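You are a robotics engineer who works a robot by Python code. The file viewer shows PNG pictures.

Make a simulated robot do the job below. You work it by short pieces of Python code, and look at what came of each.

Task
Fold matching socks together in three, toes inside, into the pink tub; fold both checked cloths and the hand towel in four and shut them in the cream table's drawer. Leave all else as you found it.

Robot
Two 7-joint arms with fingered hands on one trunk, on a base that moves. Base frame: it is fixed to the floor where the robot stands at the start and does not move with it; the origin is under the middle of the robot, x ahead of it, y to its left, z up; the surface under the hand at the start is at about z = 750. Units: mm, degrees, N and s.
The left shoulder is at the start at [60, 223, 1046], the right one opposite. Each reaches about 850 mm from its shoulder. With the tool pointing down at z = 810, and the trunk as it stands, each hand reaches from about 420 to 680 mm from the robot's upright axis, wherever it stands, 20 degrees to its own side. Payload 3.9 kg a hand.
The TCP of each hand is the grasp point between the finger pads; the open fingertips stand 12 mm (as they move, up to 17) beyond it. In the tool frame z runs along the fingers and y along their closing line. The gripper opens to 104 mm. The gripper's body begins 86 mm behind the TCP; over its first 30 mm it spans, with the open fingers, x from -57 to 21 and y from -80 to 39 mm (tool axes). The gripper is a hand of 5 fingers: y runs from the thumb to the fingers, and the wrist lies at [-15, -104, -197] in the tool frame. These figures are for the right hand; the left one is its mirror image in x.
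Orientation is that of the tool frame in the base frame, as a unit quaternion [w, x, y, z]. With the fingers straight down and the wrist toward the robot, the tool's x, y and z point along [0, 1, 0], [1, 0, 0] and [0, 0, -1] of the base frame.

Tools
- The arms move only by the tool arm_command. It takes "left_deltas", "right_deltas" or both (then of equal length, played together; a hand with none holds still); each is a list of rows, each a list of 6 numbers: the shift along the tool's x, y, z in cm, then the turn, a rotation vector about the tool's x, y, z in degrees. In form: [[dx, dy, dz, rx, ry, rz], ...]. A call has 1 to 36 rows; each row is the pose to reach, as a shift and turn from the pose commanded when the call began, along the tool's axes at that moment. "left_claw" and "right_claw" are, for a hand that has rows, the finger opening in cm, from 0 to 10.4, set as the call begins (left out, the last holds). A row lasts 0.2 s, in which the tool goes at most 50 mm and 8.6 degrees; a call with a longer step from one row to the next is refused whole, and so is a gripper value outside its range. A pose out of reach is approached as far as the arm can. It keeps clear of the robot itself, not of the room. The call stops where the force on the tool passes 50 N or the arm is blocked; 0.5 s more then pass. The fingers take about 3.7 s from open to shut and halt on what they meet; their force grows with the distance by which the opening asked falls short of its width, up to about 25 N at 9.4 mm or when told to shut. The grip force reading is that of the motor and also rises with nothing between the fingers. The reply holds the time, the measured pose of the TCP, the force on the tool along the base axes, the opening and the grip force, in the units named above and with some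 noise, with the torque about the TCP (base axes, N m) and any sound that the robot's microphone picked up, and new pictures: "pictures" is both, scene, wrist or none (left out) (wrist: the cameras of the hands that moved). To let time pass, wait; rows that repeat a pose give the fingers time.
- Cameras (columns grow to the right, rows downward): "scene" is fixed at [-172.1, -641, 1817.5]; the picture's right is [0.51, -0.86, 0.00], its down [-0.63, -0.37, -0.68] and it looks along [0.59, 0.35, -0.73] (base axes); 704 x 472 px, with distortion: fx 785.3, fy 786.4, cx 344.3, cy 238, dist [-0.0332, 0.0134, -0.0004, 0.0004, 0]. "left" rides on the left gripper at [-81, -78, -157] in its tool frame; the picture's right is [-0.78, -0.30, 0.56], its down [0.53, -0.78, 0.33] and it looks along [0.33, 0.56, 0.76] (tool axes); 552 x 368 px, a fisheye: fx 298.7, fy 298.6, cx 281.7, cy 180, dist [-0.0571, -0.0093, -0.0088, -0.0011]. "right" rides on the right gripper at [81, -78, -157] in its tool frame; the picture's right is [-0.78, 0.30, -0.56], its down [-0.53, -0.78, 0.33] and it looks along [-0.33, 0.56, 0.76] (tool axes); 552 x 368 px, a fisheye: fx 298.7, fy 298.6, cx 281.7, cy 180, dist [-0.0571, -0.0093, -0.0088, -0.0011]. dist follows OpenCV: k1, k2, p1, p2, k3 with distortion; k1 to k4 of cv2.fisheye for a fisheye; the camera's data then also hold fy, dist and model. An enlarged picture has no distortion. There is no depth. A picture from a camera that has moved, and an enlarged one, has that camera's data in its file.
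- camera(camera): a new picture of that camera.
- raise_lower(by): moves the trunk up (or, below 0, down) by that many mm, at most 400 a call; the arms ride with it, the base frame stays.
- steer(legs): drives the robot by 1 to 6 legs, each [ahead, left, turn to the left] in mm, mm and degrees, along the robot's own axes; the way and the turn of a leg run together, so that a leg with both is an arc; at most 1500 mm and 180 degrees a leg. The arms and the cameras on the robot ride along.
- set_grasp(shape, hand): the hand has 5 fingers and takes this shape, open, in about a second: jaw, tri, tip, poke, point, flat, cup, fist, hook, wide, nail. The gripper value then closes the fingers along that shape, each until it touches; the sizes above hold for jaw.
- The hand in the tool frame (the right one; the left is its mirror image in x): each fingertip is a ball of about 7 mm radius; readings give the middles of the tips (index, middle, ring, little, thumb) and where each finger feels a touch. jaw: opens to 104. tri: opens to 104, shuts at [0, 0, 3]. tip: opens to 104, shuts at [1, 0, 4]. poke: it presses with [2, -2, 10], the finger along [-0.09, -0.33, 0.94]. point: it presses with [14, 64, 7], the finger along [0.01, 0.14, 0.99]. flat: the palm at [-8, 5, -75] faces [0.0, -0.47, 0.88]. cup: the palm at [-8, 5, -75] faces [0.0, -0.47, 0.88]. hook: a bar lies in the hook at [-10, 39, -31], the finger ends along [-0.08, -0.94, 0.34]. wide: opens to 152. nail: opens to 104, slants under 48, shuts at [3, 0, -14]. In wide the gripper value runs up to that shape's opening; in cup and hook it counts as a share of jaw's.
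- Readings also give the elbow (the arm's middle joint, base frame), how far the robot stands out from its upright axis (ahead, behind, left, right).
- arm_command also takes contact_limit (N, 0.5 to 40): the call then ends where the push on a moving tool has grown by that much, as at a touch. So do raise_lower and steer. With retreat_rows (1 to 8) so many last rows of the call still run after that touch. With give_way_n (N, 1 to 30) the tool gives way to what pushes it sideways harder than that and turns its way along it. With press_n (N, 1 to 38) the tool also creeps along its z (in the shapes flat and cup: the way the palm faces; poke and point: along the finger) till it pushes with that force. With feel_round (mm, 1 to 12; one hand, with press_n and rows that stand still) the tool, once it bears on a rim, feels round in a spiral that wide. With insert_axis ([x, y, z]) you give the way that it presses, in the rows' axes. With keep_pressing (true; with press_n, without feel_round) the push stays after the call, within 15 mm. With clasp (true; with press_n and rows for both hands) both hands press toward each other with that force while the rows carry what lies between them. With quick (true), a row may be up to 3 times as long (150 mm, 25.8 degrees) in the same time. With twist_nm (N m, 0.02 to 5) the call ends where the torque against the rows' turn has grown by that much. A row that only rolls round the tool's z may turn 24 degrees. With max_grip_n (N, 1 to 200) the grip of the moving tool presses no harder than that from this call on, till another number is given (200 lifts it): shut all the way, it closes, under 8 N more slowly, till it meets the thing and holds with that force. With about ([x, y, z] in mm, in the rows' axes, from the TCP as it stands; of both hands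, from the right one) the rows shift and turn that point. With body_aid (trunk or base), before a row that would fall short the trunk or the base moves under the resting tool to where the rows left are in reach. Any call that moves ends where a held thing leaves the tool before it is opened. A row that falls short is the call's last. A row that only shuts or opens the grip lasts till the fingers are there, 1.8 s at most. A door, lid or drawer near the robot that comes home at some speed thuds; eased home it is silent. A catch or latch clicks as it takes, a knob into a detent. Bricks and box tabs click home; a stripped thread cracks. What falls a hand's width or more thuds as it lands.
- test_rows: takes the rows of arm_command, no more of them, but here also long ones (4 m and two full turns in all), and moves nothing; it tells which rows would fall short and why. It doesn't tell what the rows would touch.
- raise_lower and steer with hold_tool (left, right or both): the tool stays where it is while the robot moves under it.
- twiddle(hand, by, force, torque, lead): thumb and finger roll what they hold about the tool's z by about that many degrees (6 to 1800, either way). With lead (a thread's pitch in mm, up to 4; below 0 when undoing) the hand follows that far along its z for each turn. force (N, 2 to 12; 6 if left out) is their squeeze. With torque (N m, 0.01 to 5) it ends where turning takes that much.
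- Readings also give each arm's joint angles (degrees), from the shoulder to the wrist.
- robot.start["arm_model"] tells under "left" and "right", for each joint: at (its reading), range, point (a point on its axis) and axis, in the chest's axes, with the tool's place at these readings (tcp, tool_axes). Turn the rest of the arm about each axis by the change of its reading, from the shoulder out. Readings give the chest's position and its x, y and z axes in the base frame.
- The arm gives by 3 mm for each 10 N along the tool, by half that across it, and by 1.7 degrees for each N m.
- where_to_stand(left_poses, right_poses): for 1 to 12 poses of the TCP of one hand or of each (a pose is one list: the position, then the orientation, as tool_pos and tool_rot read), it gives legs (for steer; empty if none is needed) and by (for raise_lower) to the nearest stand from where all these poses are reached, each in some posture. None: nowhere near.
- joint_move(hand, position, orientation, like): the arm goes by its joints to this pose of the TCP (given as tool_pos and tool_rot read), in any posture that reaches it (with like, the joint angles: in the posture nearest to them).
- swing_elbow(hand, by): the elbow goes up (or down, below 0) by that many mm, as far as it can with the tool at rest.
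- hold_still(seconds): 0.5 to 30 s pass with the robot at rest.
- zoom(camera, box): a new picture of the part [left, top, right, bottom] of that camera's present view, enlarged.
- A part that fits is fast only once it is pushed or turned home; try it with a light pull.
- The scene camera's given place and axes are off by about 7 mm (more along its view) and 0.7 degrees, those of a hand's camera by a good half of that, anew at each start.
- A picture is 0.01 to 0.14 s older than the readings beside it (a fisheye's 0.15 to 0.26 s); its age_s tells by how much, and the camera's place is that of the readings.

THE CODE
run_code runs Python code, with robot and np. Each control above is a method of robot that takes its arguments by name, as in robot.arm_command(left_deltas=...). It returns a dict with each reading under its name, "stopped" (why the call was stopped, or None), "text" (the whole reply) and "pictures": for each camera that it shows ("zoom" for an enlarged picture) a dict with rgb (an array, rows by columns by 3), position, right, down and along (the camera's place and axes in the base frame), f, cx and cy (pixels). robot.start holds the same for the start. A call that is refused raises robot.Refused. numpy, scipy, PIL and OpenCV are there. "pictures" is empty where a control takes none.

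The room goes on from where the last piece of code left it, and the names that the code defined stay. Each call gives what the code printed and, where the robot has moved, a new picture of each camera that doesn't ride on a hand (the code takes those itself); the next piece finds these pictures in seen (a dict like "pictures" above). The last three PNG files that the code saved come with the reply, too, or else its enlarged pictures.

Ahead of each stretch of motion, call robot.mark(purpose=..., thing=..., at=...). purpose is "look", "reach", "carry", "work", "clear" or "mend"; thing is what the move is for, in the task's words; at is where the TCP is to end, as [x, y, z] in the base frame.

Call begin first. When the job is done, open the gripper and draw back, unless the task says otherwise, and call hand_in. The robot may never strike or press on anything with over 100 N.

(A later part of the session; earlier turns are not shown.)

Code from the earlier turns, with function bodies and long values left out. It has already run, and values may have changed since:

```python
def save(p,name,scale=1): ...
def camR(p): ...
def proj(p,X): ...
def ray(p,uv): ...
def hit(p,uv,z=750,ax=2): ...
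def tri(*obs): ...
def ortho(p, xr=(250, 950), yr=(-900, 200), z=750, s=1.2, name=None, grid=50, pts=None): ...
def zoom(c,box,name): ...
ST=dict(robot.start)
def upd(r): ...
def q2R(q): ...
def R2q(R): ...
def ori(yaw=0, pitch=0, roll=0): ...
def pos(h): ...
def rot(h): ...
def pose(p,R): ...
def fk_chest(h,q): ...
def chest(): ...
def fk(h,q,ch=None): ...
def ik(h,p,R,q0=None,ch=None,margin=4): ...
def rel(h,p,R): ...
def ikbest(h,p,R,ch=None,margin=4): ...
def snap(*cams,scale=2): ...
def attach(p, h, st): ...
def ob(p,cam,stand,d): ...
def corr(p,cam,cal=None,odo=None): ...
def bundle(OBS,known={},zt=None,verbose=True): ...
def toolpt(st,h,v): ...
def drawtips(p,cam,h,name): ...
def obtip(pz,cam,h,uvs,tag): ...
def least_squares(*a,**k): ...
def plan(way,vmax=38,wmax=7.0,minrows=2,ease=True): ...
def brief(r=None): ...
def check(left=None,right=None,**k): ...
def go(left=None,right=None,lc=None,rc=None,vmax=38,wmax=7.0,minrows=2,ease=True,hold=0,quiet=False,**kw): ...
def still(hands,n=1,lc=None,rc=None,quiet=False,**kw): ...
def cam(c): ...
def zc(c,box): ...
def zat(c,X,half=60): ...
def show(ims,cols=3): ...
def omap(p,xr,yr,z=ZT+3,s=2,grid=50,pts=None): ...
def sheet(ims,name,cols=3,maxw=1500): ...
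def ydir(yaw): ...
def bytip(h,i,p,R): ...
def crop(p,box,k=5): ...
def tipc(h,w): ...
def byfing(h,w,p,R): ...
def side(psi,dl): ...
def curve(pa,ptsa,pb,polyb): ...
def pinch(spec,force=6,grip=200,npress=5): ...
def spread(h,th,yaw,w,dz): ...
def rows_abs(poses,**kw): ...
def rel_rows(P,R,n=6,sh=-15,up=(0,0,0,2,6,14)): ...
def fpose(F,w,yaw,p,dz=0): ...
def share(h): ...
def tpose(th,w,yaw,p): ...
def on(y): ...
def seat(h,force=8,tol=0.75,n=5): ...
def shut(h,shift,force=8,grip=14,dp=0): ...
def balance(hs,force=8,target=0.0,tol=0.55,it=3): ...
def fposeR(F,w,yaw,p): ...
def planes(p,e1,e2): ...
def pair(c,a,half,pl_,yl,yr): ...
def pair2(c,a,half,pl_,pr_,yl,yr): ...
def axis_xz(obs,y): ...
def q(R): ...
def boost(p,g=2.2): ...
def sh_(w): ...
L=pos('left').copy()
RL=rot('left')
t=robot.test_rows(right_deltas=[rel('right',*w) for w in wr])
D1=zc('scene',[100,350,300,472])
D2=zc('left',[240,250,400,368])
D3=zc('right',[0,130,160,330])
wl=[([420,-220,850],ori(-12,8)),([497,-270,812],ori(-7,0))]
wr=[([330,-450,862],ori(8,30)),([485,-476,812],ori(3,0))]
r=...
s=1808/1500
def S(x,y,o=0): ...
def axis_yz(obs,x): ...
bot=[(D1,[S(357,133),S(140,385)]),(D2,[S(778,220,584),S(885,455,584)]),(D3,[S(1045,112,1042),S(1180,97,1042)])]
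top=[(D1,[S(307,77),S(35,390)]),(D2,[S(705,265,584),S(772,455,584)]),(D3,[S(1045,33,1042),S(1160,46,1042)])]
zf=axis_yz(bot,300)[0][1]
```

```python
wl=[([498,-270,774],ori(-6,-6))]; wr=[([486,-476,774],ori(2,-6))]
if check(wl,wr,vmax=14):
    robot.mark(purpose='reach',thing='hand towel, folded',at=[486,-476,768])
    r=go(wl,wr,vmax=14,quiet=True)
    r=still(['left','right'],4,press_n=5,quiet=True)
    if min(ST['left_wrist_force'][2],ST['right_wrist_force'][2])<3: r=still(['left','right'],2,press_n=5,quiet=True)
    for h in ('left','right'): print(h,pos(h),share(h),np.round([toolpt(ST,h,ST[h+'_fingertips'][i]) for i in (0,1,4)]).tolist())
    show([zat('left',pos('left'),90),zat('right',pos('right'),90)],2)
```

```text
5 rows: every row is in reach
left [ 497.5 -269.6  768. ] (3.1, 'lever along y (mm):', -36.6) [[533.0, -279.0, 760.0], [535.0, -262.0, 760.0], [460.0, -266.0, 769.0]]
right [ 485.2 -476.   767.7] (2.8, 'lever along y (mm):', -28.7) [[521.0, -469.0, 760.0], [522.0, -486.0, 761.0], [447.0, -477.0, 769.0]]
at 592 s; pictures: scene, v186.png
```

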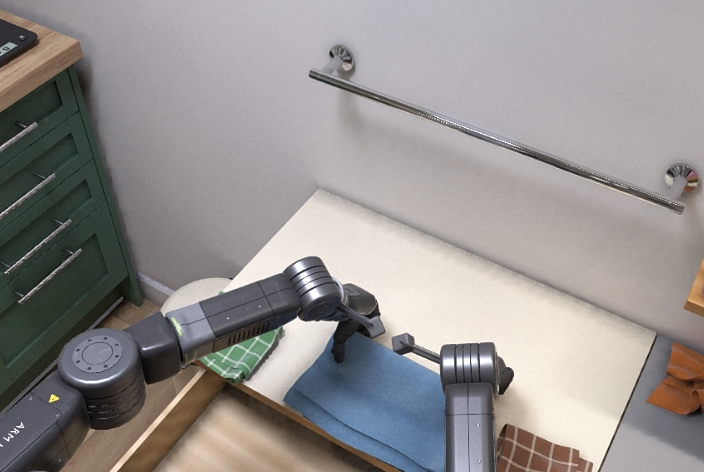

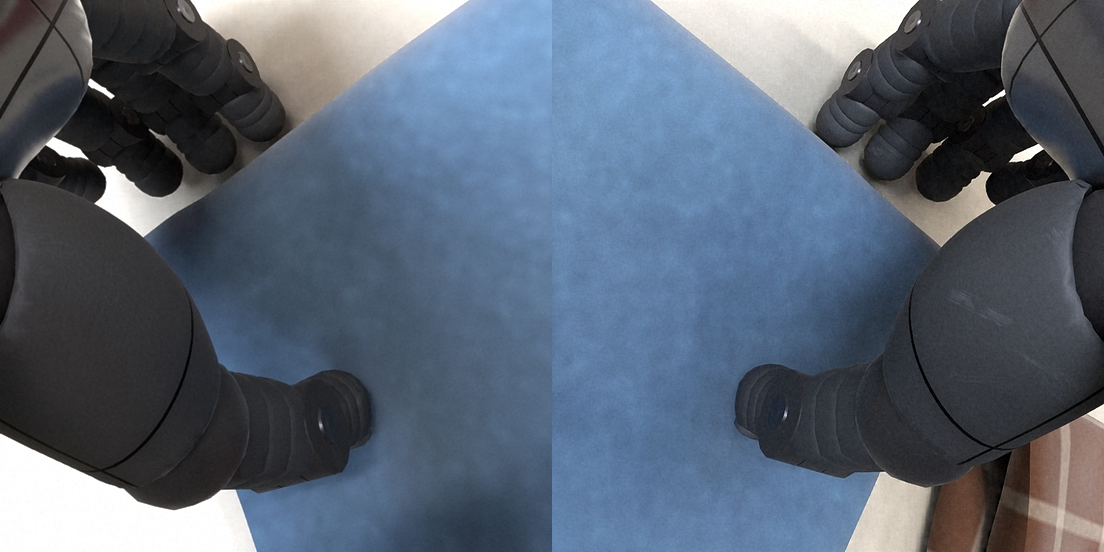

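```python
thl=toolpt(ST,'left',ST['left_fingertips'][4]); thr=toolpt(ST,'right',ST['right_fingertips'][4]); thl[2]=thr[2]=768.3
ws=[55,49,44,38,33,27,22,16,12,12,12,12]
pp=[-np.degrees(np.arcsin(min(6.5/(w+15),np.sin(np.radians(11))))) for w in ws]
r=rows_abs({'left':[tpose(thl+[0,-0.15*i,0],w,-6,p) for i,(w,p) in enumerate(zip(ws,pp))],'right':[tpose(thr+[0,0.1*i,0],w,2,p) for i,(w,p) in enumerate(zip(ws,pp))]},left_claw=0,right_claw=0,max_grip_n=14)
print(ST['left_fingertips'],ST['right_fingertips'])
L=pos('left').copy(); Rr_=pos('right').copy()
robot.mark(purpose='carry',thing='hand towel, folded',at=[float(Rr_[0]-12),float(Rr_[1]),812])
r=go([(L+[-3,0,18],ori(-6,-12)),(L+[-12,0,45],ori(-6,-14))],[(Rr_+[-3,0,18],ori(2,-12)),(Rr_+[-12,0,45],ori(2,-14))],vmax=14,hold=1)
pl=cam('left'); pr=cam('right'); z1=zc('scene',[270,290,530,472]); show([pl,pr,z1],2)
```

```text
left [ 472.1 -269.9  768.4] yaw/pitch/roll [ -6.  -10.7  -0.2] F [-0.5, -0.8, 3.1] w 4.5 g 14.1 elb [141.0, -102.0, 1010.0]
right [ 460.8 -475.1  768.9] yaw/pitch/roll [  2.4 -10.6  -0.2] F [-0.2, 1.2, 3.7] w 5.4 g 14.2 elb [119.0, -618.0, 948.0]
  > left joints allow a turn about the tool's z of: [30.0, -30.0]
  > right joints allow a turn about the tool's z of: [50.0, -40.0]
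[[-6.1, 5.7, 4.6], [11.0, 4.9, 4.8], [27.3, 0.4, -0.2], [42.3, 0.8, -10.9], [-0.9, -19.3, 3.3]] [[6.1, 8.3, 3.8], [-12.2, 5.9, 5.4], [-28.2, 1.2, 1.5], [-42.4, 2.4, -12.1], [0.2, -19.3, 2.7]]
left [ 460.8 -270.3  812.4] yaw/pitch/roll [ -5.5 -13.9   0.1] F [-0.4, -0.9, -0.4] w 0.0 g 14.5 elb [143.0, -98.0, 1033.0]
right [ 449.5 -475.7  811.5] yaw/pitch/roll [  1.7 -14.1  -0.1] F [-0.2, 1.5, -0.2] w 2.6 g 13.9 elb [125.0, -619.0, 969.0]
  > left joints allow a turn about the tool's z of: [30.0, -30.0]
  > right joints allow a turn about the tool's z of: [50.0, -40.0]
at 596 s; pictures: scene, v187.png
```

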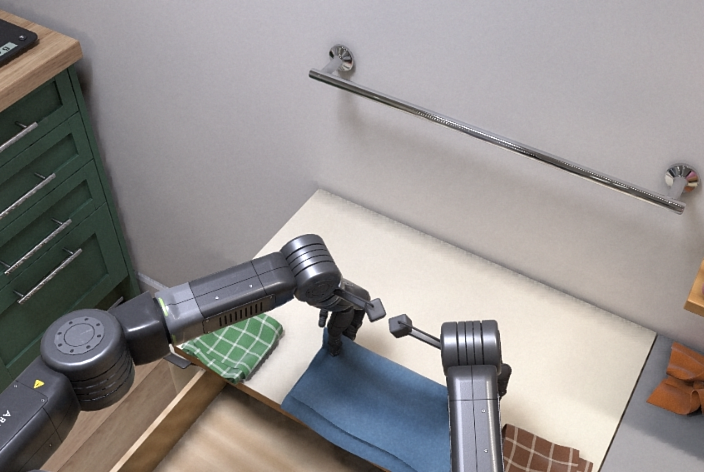

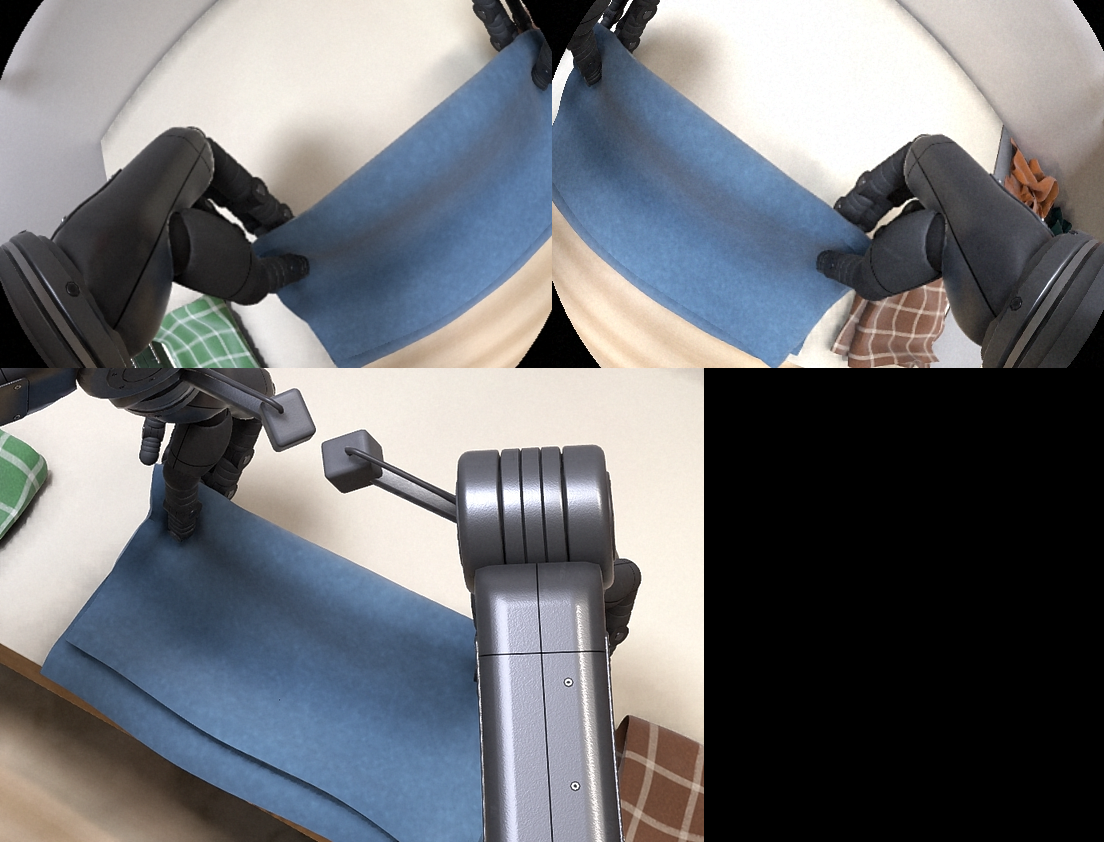

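```python
def two(x,y,z,p): return ([x+2.5,y+102.6,z],ori(-6,p)),([x-2.5,y-102.6,z],ori(3,p))
W=[two(420,-365,880,-16),two(310,-330,893,-16),two(195,-294,850,-16),two(170,-290,775,-16)]
W2=[two(178,-290,748,-16),two(218,-290,700,-14),two(258,-290,662,-10)]
print(check([w[0] for w in W+W2],[w[1] for w in W+W2],vmax=28))
if check([w[0] for w in W],[w[1] for w in W],vmax=28):
    robot.mark(purpose='carry',thing='hand towel, folded: into the drawer',at=[256,-393,655])
    r=go([w[0] for w in W],[w[1] for w in W],vmax=28)
    pl=cam('left'); pr=cam('right'); show([pl,pr],2)
```

```text
22 rows: every row is in reach
True
17 rows: every row is in reach
left [ 171.2 -185.   777.2] yaw/pitch/roll [ -6.  -16.    0.1] F [-0.1, -2.3, 0.0] w 0.0 g 14.1 elb [37.0, 123.0, 1020.0]
right [ 165.4 -391.6  776.6] yaw/pitch/roll [  3.  -16.1   0.3] F [-0.2, 2.8, -0.1] w 2.6 g 14.3 elb [89.0, -709.0, 952.0]
  > left joints allow a turn about the tool's z of: [220.0, -110.0]
  > right joints allow a turn about the tool's z of: [130.0, -230.0]
at 600 s; pictures: scene, v188.png
```

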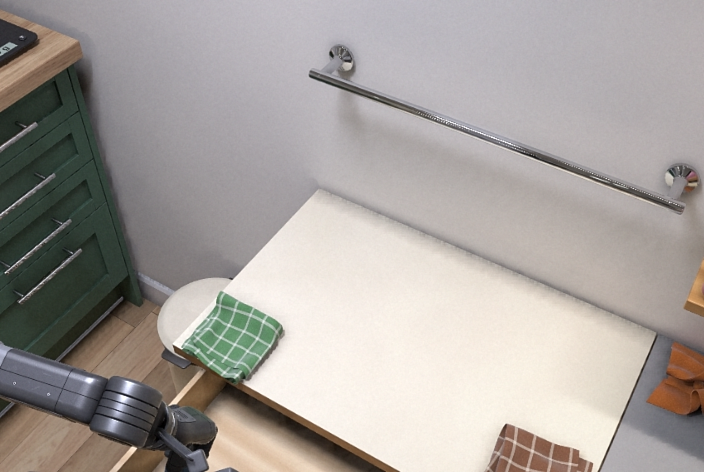

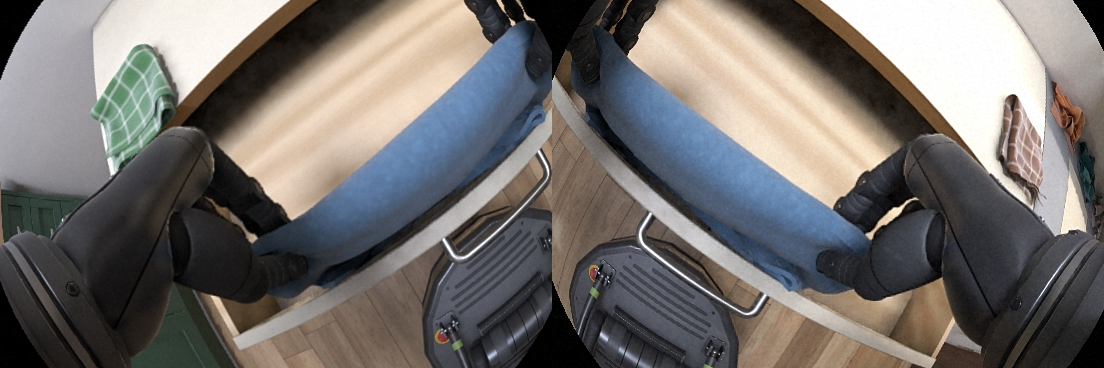

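```python
zl=zc('left',[380,70,552,260]); zr=zc('right',[130,190,320,340]); show([boost(zl),boost(zr)],2)
print('panel',hit(pl,(400,248),720).round(),hit(pl,(403,262),720).round())
```

```text
panel [ 121. -235.  720.] [ 111. -231.  720.]
at 601 s; pictures: v189.png
```

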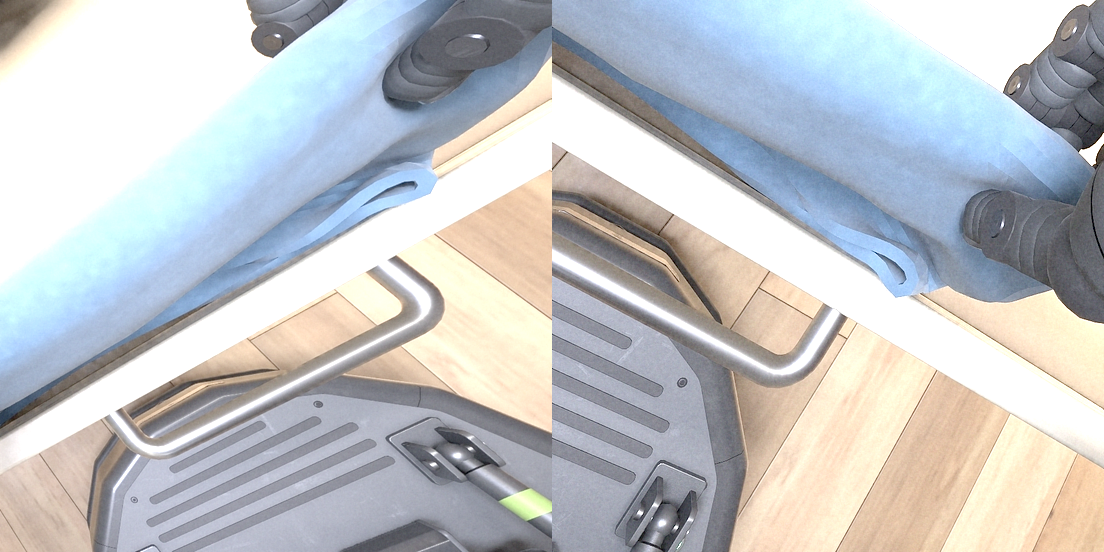

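```python
def two(x,y,z,p): return ([x+2.5,y+102.2,z],ori(-6,p)),([x-2.5,y-102.2,z],ori(3,p))
w=two(205,-289,777,-14)
robot.mark(purpose='carry',thing='hand towel, folded: into the drawer',at=[256,-391,655])
r=go([w[0]],[w[1]],vmax=12,hold=1)
pl=cam('left'); pr=cam('right'); zl=zc('left',[380,70,552,280]); zr=zc('right',[130,190,320,360]); show([pl,pr,boost(zl,1.9),boost(zr,1.9)],2)
```

```text
left [ 208.9 -187.9  775.5] yaw/pitch/roll [ -6.5 -14.2   0. ] F [-0.1, -0.3, -0.1] w 0.0 g 14.0 elb [47.0, 114.0, 1021.0]
right [ 203.7 -391.9  776.3] yaw/pitch/roll [  3. -14.   0.] F [-0.2, 0.7, -0.1] w 2.6 g 14.2 elb [93.0, -706.0, 959.0]
  > left joints allow a turn about the tool's z of: [210.0, -120.0]
  > right joints allow a turn about the tool's z of: [130.0, -220.0]
at 603 s; pictures: scene, v190.png
```

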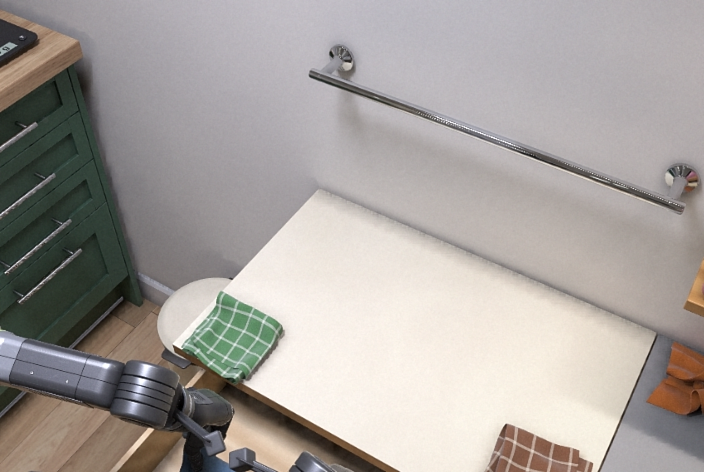

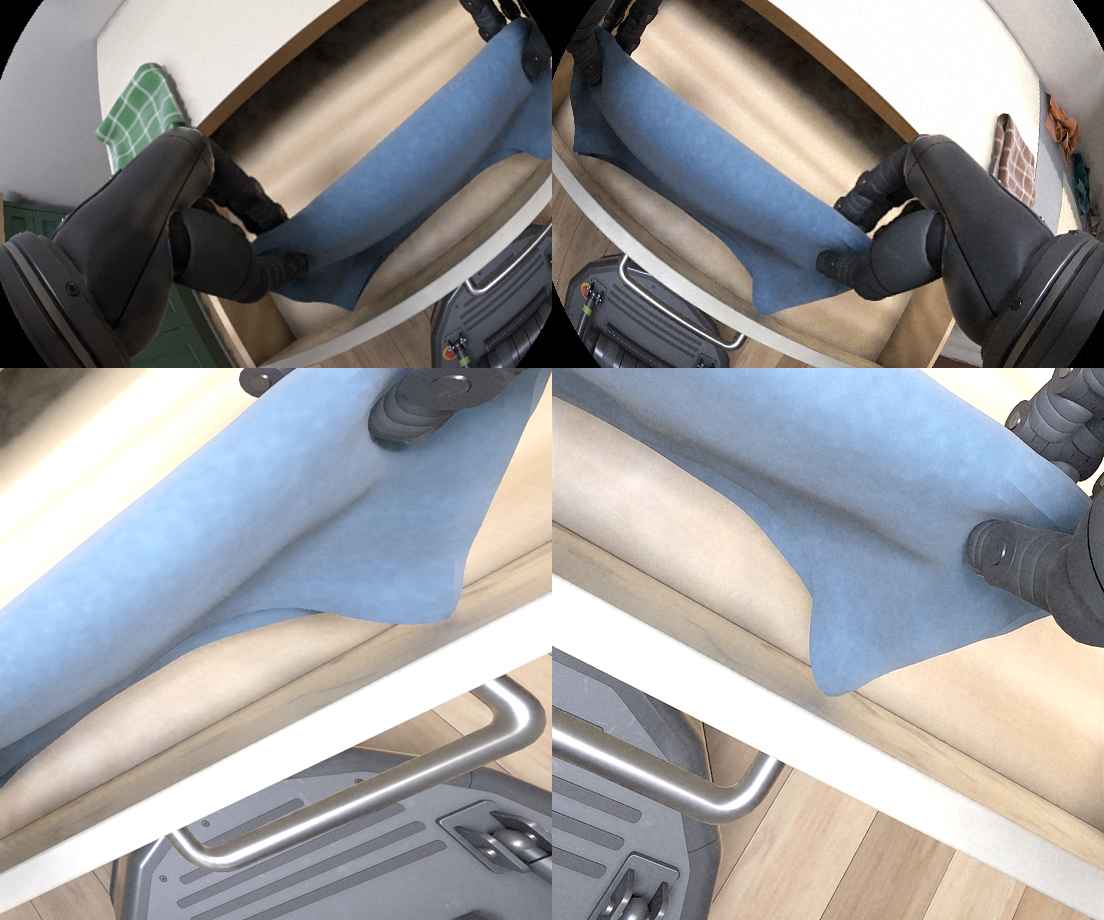

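```python
W=[two(183,-289,760,-20),two(184,-289,736,-22),two(222,-289,697,-18),two(256,-289,668,-9),two(265,-289,657,-4)]
if check([w[0] for w in W],[w[1] for w in W],vmax=16):
    r=go([w[0] for w in W],[w[1] for w in W],vmax=16)
    pl=cam('left'); pr=cam('right'); zl=zc('left',[300,150,552,368]); zr=zc('right',[0,130,290,368]); show([pl,pr,zl,zr],2)
```

```text
13 rows: every row is in reach
left [ 266.5 -187.2  657.1] yaw/pitch/roll [-6.  -4.3 -0.1] F [0.0, -0.1, 0.9] w 0.0 g 14.2 elb [48.0, 95.0, 958.0]
right [ 262.1 -391.9  657. ] yaw/pitch/roll [ 3.2 -4.3  0. ] F [-0.1, 0.6, 0.6] w 0.6 g 14.0 elb [74.0, -696.0, 903.0]
  > left joints allow a turn about the tool's z of: [40.0, -130.0]
  > right joints allow a turn about the tool's z of: [130.0, -180.0]
at 606 s; pictures: scene, v191.png
```

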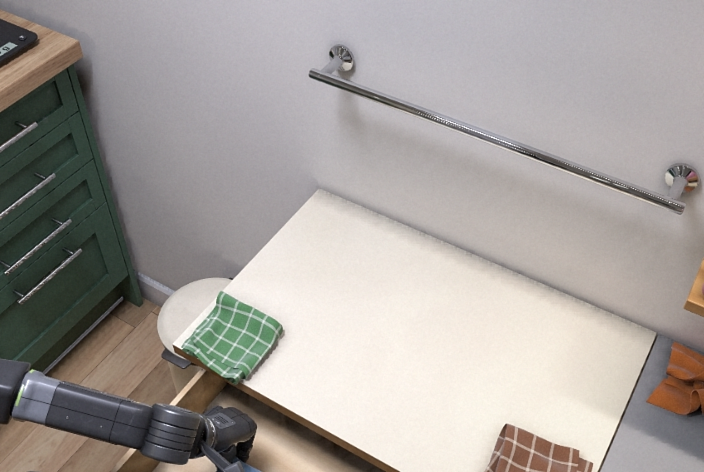

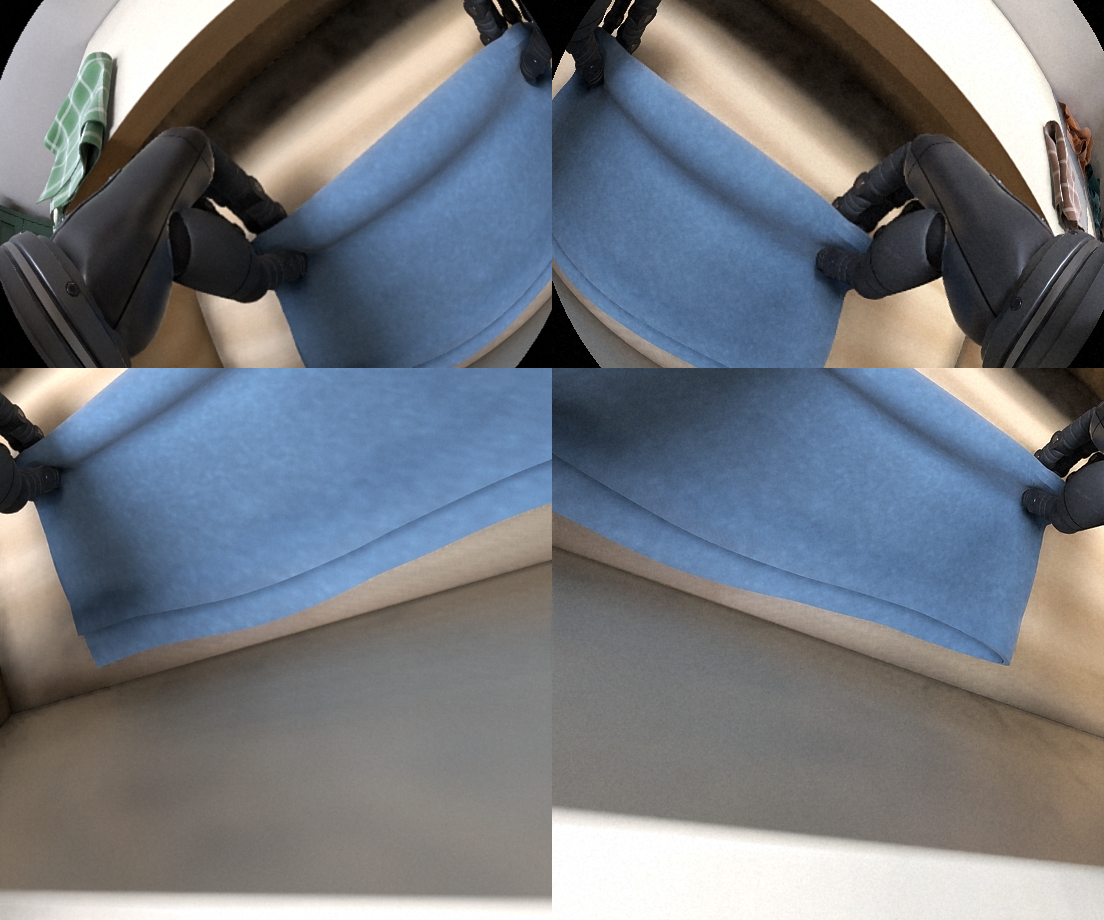

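```python
robot.mark(purpose='clear',thing='hand towel, folded',at=[255,-420,790])
L=pos('left').copy(); Rr_=pos('right').copy()
seq=[(2,0,-3),(5,0,-2),(7,0,0),(8,1,2),(9,4,4),(9,10,5),(8,22,6),(6,42,6)]
r=rows_abs({'left':[(L+[dx,0,dz],ori(-6,p)) for dx,dz,p in seq],'right':[(Rr_+[dx,0,dz],ori(3,p)) for dx,dz,p in seq]},left_claw=4.2,right_claw=4.2)
wl=[([268,-170,750],ori(-12,4)),([272,-110,800],ori(-25,2))]; wr=[([262,-415,750],ori(6,4)),([270,-500,800],ori(14,2))]
if check(wl,wr,vmax=30):
    r=go(wl,wr,vmax=30)
    pl=cam('left'); pr=cam('right'); z1=zc('scene',[150,380,330,472]); show([pl,pr,z1],2)
```

```text
left [ 272.6 -186.3  698.7] yaw/pitch/roll [-5.9  6.2  0.1] F [0.0, 0.7, 0.1] w 41.9 g 0.1 elb [36.0, 111.0, 963.0]
right [ 268.1 -391.7  699.2] yaw/pitch/roll [ 2.8  6.4 -0.2] F [-0.2, 0.2, 0.1] w 42.6 g 0.0 elb [73.0, -707.0, 910.0]
  > left joints allow a turn about the tool's z of: [50.0, -110.0]
  > right joints allow a turn about the tool's z of: [100.0, -60.0]
8 rows: every row is in reach
left [ 272.3 -110.   800.3] yaw/pitch/roll [-24.8   2.1   0. ] F [0.1, 0.5, 0.5] w 41.9 g 0.0 elb [-28.0, 171.0, 1037.0]
right [ 269.9 -500.9  800. ] yaw/pitch/roll [14.1  1.8 -0.1] F [-0.2, 0.3, 0.4] w 42.6 g 0.0 elb [21.0, -809.0, 990.0]
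  > left joints allow a turn about the tool's z of: [190.0, -140.0]
  > right joints allow a turn about the tool's z of: [120.0, -210.0]
at 611 s; pictures: scene, v192.png
```

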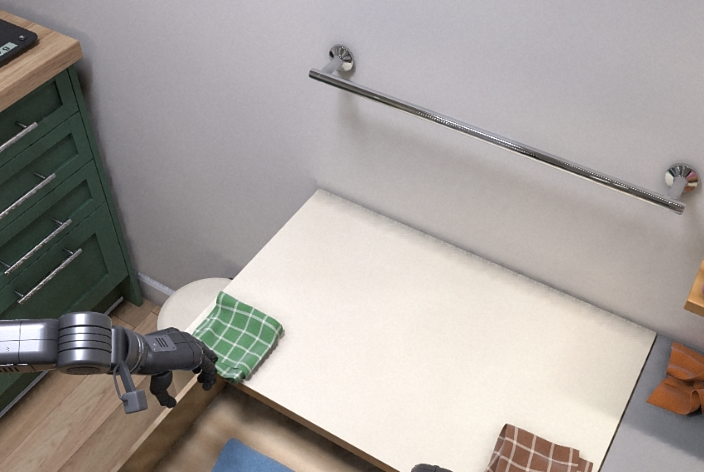

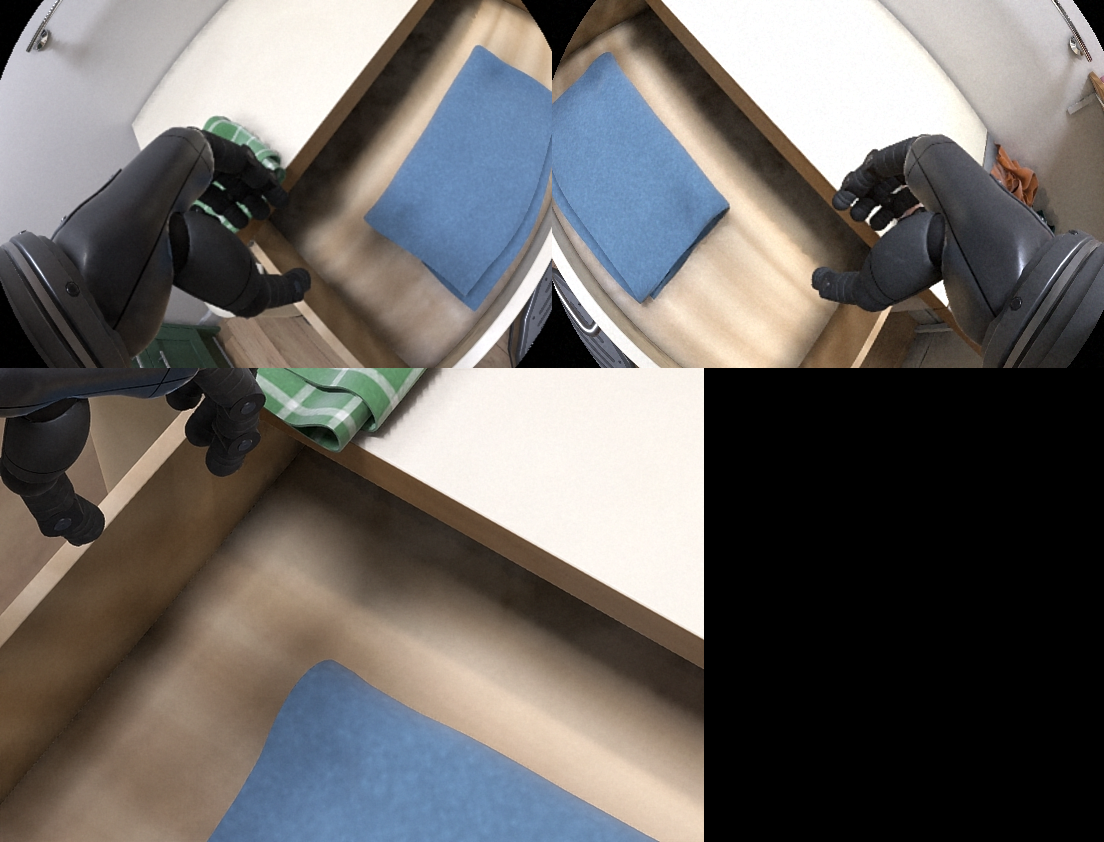

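```python
zl=zc('left',[355,190,505,330]); zr=zc('right',[60,180,200,320])
show([boost(zl,1.8),boost(zr,1.8),np.array(omap(pl,(90,360),(-640,-50),z=643,s=1.2,grid=50)),np.array(omap(pr,(90,360),(-640,-50),z=643,s=1.2,grid=50))],2)
print(tri((pl,(365,217)),(pr,(58,53))),tri((pl,(478,45)),(pr,(177,207))))
```

```text
(array([ 305.1, -152.4,  647.9]), [0.4, 0.4]) (array([ 292.3, -433.6,  655.5]), [0.8, 0.8])
at 611 s; pictures: v193.png
```

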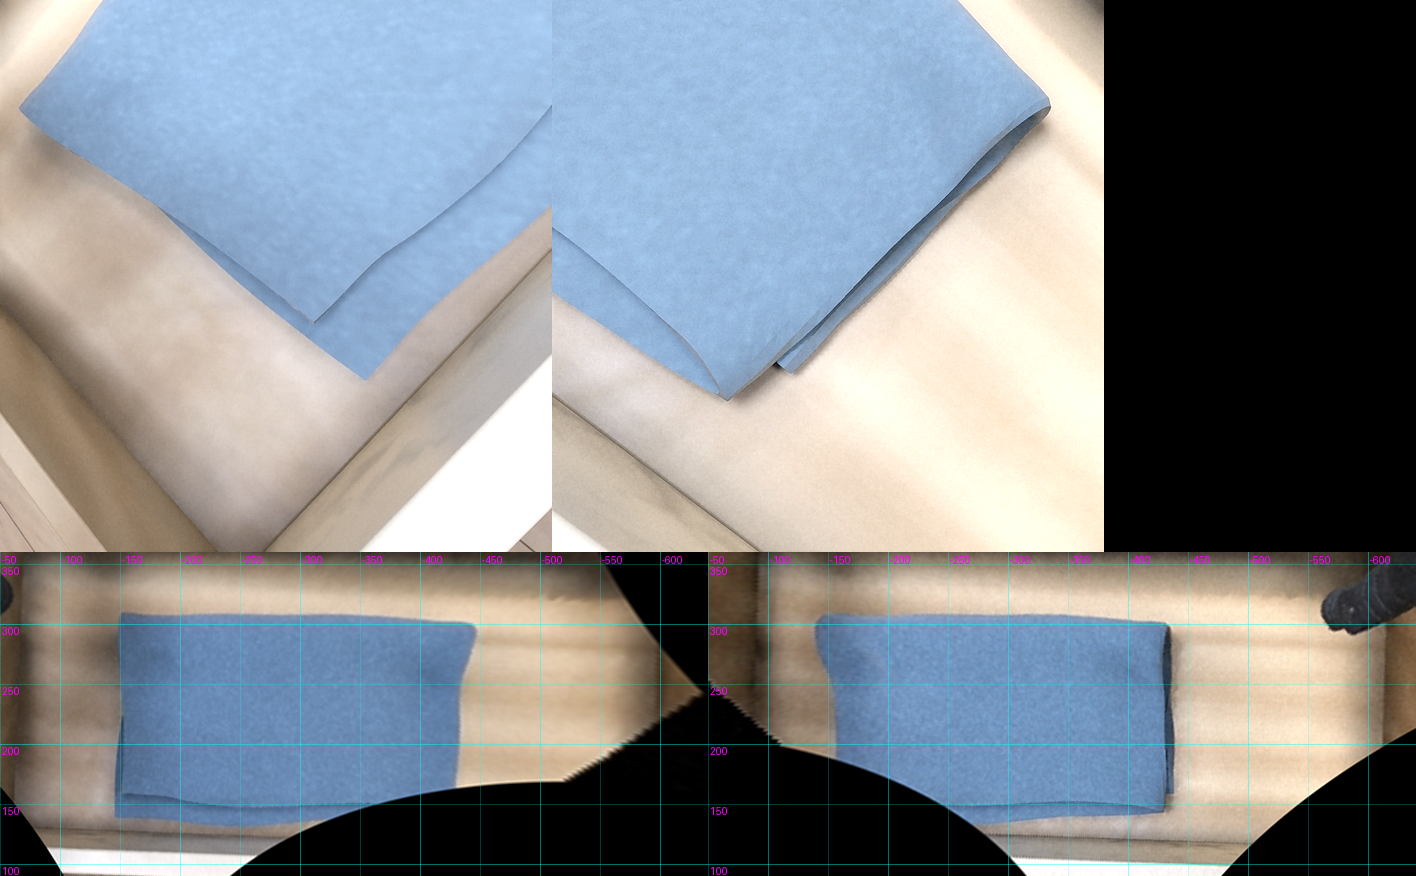

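```python
wl=[([335,-115,828],ori(-55,0)),([408,-132,805],ori(-88,-2))]
wr=[([370,-570,828],ori(8,0)),([465,-612,805],ori(3,-2))]
print(check(wl+[([408,-132,765],ori(-88,-4))],wr+[([465,-612,765],ori(3,-4))]))
if check(wl,wr):
    robot.mark(purpose='reach',thing='both checked cloths, folded',at=[465,-612,805])
    r=go(wl,wr,lc=4.8,rc=4.8)
    zl=zat('left',[408,-105,758],120); zr=zat('right',[440,-610,758],120); z1=zc('scene',[170,280,300,395])
    tl=[toolpt(ST,'left',t) for t in ST['left_fingertips']]; tr=[toolpt(ST,'right',t) for t in ST['right_fingertips']]
    show([zl,zr,np.array(omap(zl,(320,510),(-190,0),z=760,s=2.8,grid=20,pts=tl)),np.array(omap(zr,(340,530),(-705,-515),z=760,s=2.8,grid=20,pts=tr))],2)
```

```text
13 rows: every row is in reach
True
12 rows: every row is in reach
left [ 408.3 -133.2  805.2] yaw/pitch/roll [-88.2  -1.8  -0.3] F [-0.1, 0.3, 0.5] w 46.7 g 0.1 elb [118.0, 6.0, 1019.0]
right [ 465.8 -611.7  804.1] yaw/pitch/roll [ 3.3 -1.9  0.5] F [-0.2, 0.3, 0.2] w 47.4 g 0.0 elb [82.0, -741.0, 1000.0]
  > left joints allow a turn about the tool's z of: [10.0, -190.0]
  > right joints allow a turn about the tool's z of: [80.0, -50.0]
at 614 s; pictures: scene, v194.png
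```

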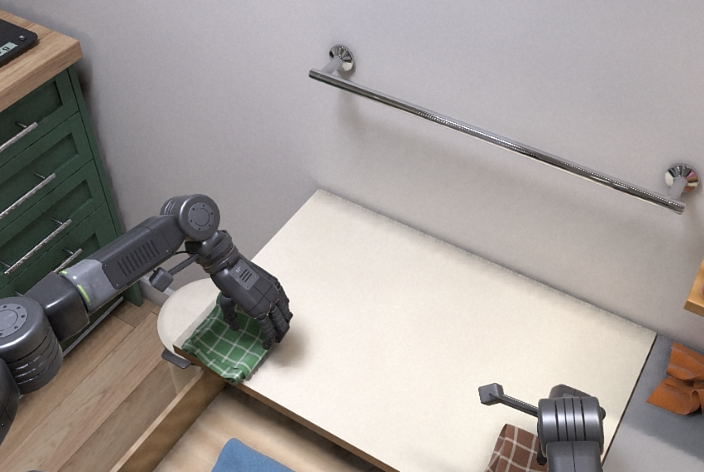

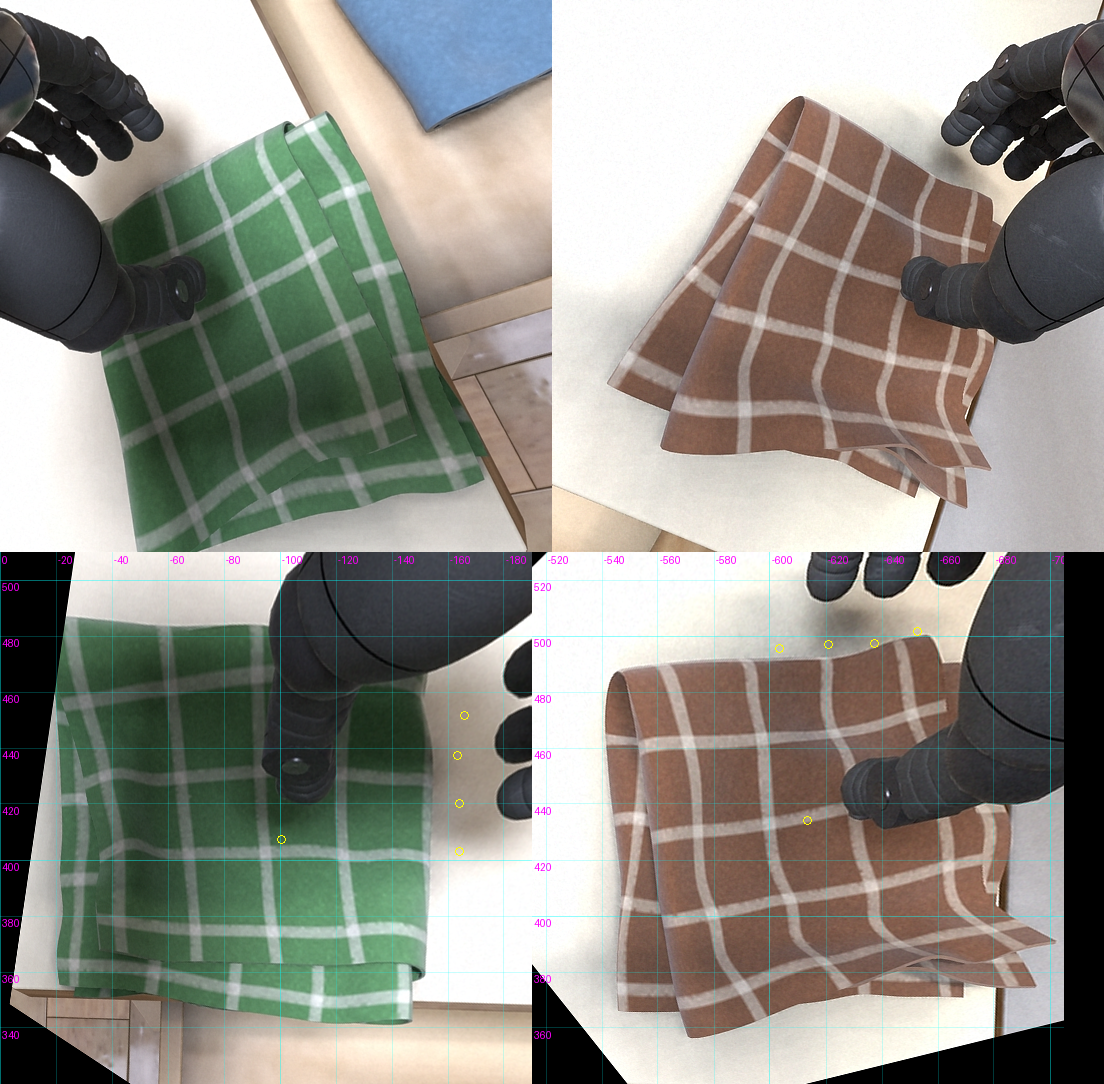

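```python
wl=[([411,-133,770],ori(-89,-1.5))]; wr=[([472.5,-608,770],ori(4,-1.5))]
robot.mark(purpose='reach',thing='both checked cloths, folded',at=[472,-608,764])
r=go(wl,wr,vmax=14,quiet=True)
r=balance(['left','right'],6,target=-0.35,tol=0.62)
TH={h:toolpt(ST,h,ST[h+'_fingertips'][4]) for h in ('left','right')}; print(TH,[np.round(toolpt(ST,h,ST[h+'_fingertips'][0])) for h in TH])
ws=[42,36,31,25,20,14,9,5,3,3,3]
pp=[-np.degrees(np.arcsin(min(1.8/(w+15),np.sin(np.radians(5))))) for w in ws]
r=rows_abs({'left':[tpose(TH['left'],w,-89,p) for w,p in zip(ws,pp)],'right':[tpose(TH['right'],w,4,p) for w,p in zip(ws,pp)]},left_claw=0,right_claw=0,max_grip_n=12)
print(ST['left_fingertips'],ST['right_fingertips'])
L=pos('left').copy(); Rr_=pos('right').copy()
robot.mark(purpose='carry',thing='both checked cloths, folded',at=[float(Rr_[0]-12),float(Rr_[1]),808])
r=go([(L+[0,3,18],ori(-87,-7)),(L+[0,12,44],ori(-85,-10))],[(Rr_+[-3,0,18],ori(4,-7)),(Rr_+[-12,0,44],ori(4,-10))],vmax=14,hold=1)
zl=zat('left',[408,-90,775],120); zr=zat('right',[425,-610,775],120); z1=zc('scene',[150,270,300,395]); z2=zc('scene',[470,370,620,472]); show([zl,zr,z1,z2],2)
```

```text
0 left z 762.9 F 5.6 q -0.35 d 0
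0 right z 763.2 F 4.6 q -0.85 d 0
{'left': array([409.75426978, -99.93800041, 760.91022226]), 'right': array([ 440.00665524, -611.63977066,  761.21521034])} [array([ 405., -163.,  758.]), array([ 501., -599.,  759.])]
left [ 409.9 -108.7  763.6] yaw/pitch/roll [-89.3  -4.8   0.1] F [0.3, 1.5, 5.8] w 0.0 g 12.1 elb [121.0, -7.0, 1001.0]
right [ 449.6 -610.5  764. ] yaw/pitch/roll [ 3.7 -4.6  0.2] F [-0.8, -0.3, 6.1] w 0.0 g 11.9 elb [79.0, -743.0, 985.0]
  > left_mean force: [0.17, 0.46, 5.96]
  > right_mean force: [0.35, -0.04, 6.48]
  > left joints allow a turn about the tool's z of: [0.0, -190.0]
  > right joints allow a turn about the tool's z of: [80.0, -50.0]
[[-6.1, 4.8, 4.9], [10.6, 4.4, 4.2], [27.6, -0.4, 0.8], [42.9, 1.8, -13.2], [0.3, -11.4, 3.8]] [[6.2, 6.4, 4.9], [-11.0, 4.3, 4.6], [-28.8, 1.0, 0.8], [-42.1, 1.8, -11.8], [0.1, -14.1, 4.6]]
left [410.4 -96.9 804.1] yaw/pitch/roll [-85.1 -10.5  -0.1] F [0.1, 0.8, 0.2] w 0.0 g 12.6 elb [116.0, 12.0, 1026.0]
right [ 437.7 -611.1  804.3] yaw/pitch/roll [  4.3 -10.1  -0.1] F [-0.2, 0.0, 0.1] w 0.0 g 11.8 elb [85.0, -740.0, 1007.0]
  > left joints allow a turn about the tool's z of: [10.0, -190.0]
  > right joints allow a turn about the tool's z of: [80.0, -50.0]
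at 622 s; pictures: scene, v195.png
```

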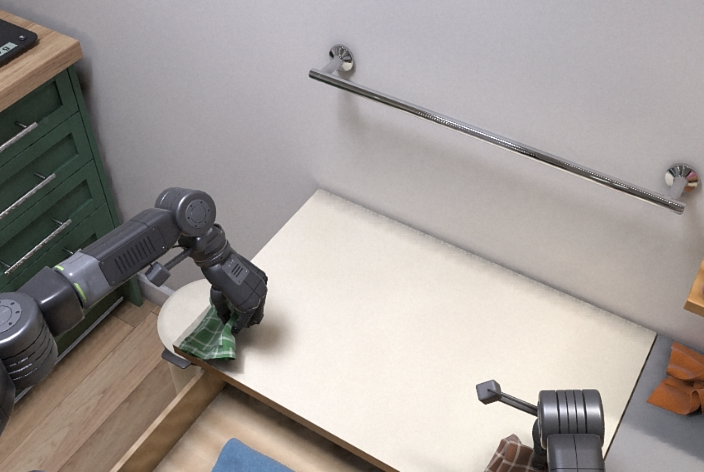

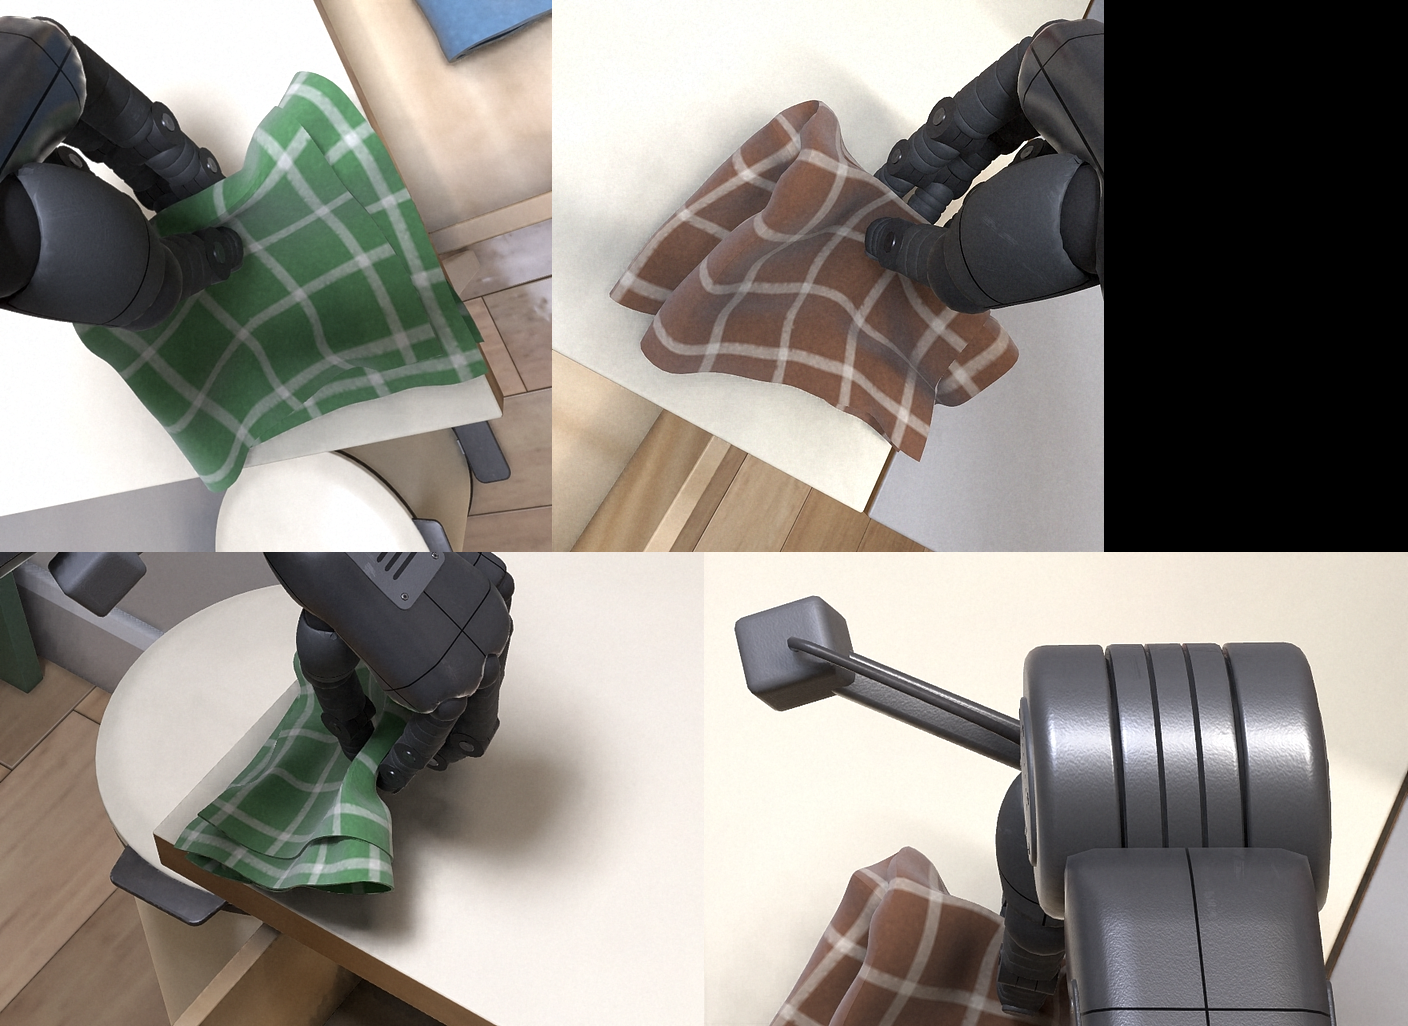

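```python
wl=[([385,-105,862],ori(-84,-14)),([290,-160,855],ori(-86,-18)),([224,-198,790],ori(-89,-20)),([220,-202,752],ori(-89,-20))]
wr=[([405,-600,862],ori(4,-14)),([300,-555,858],ori(3,-17)),([205,-528,795],ori(2,-18)),([178,-526,735],ori(2,-20))]
wl2=[([220,-235,712],ori(-89,-20)),([220,-280,682],ori(-89,-17)),([220,-315,670],ori(-89,-14))]
wr2=[([186,-526,700],ori(2,-20)),([230,-526,664],ori(2,-15)),([266,-526,649],ori(2,-6))]
print(check(wl+wl2,wr+wr2,vmax=28))
if check(wl,wr,vmax=28):
    robot.mark(purpose='carry',thing='both checked cloths, folded: into the drawer',at=[266,-526,649])
    r=go(wl,wr,vmax=28,hold=1)
    zl=zat('left',pos('left')+[0,15,-45],110); zr=zat('right',pos('right')+[-15,0,-45],110); pl=cam('left'); pr=cam('right'); show([zl,zr,pl,pr],2)
```

```text
21 rows: every row is in reach
True
16 rows: every row is in reach
left [ 220.3 -202.9  751.7] yaw/pitch/roll [-88.9 -19.6  -0.2] F [-0.1, 1.0, 0.4] w 0.0 g 12.3 elb [73.0, 83.0, 1022.0]
right [ 177.3 -525.5  735. ] yaw/pitch/roll [  2.1 -20.   -0.1] F [0.0, 0.4, 0.1] w 0.0 g 11.8 elb [13.0, -813.0, 979.0]
  > left joints allow a turn about the tool's z of: [150.0, -180.0]
  > right joints allow a turn about the tool's z of: [120.0, -210.0]
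at 626 s; pictures: scene, v196.png
```

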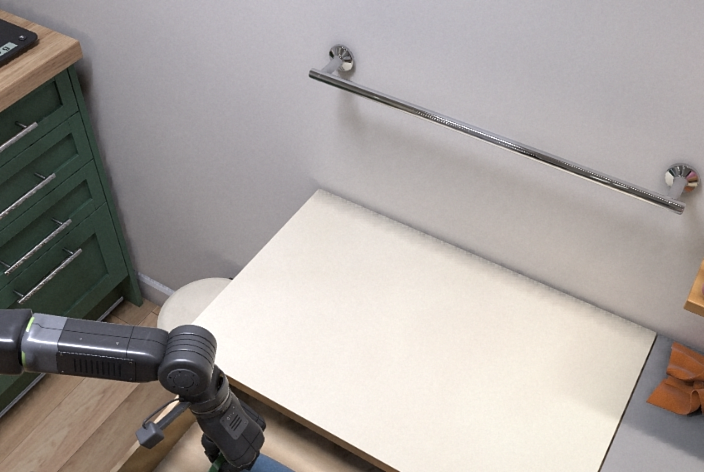

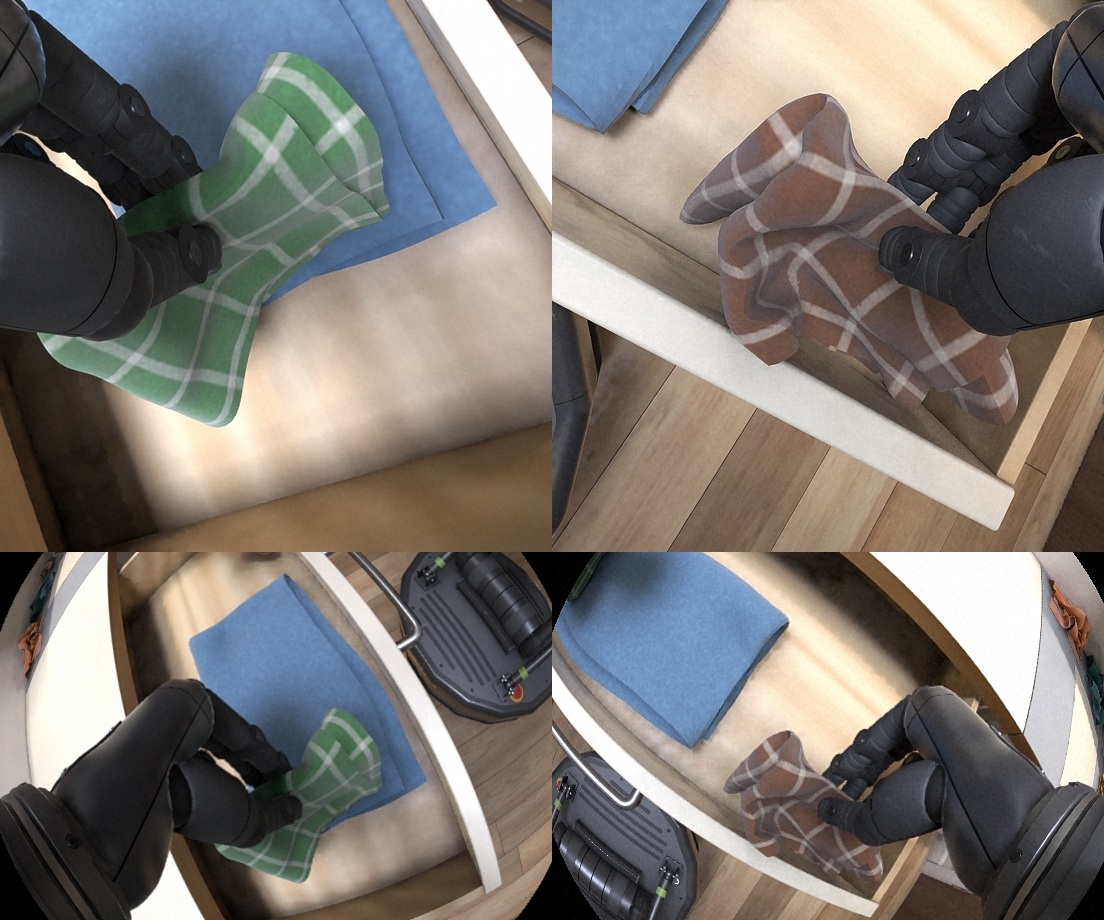

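```python
wl2=[([220,-225,720],ori(-89,-20)),([220,-275,686],ori(-89,-20)),([220,-318,672],ori(-89,-20))]
wr2=[([192,-526,702],ori(2,-20)),([232,-526,666],ori(2,-16)),([266,-526,650],ori(2,-7))]
if check(wl2,wr2,vmax=15):
    r=go(wl2,wr2,vmax=15)
    zl=zat('left',pos('left')+[0,30,-15],115); zr=zat('right',pos('right')+[-30,0,-15],115); show([zl,zr],2)
```

```text
12 rows: every row is in reach
left [ 220.1 -317.6  671.9] yaw/pitch/roll [-88.6 -19.9   0.3] F [0.0, 1.2, 0.3] w 0.0 g 12.6 elb [119.0, -16.0, 978.0]
right [ 266.3 -526.4  650. ] yaw/pitch/roll [ 2.  -6.9  0. ] F [-0.3, 0.1, 0.3] w 0.0 g 11.9 elb [23.0, -788.0, 936.0]
  > left joints allow a turn about the tool's z of: [130.0, -150.0]
  > right joints allow a turn about the tool's z of: [130.0, -190.0]
at 629 s; pictures: scene, v197.png
```

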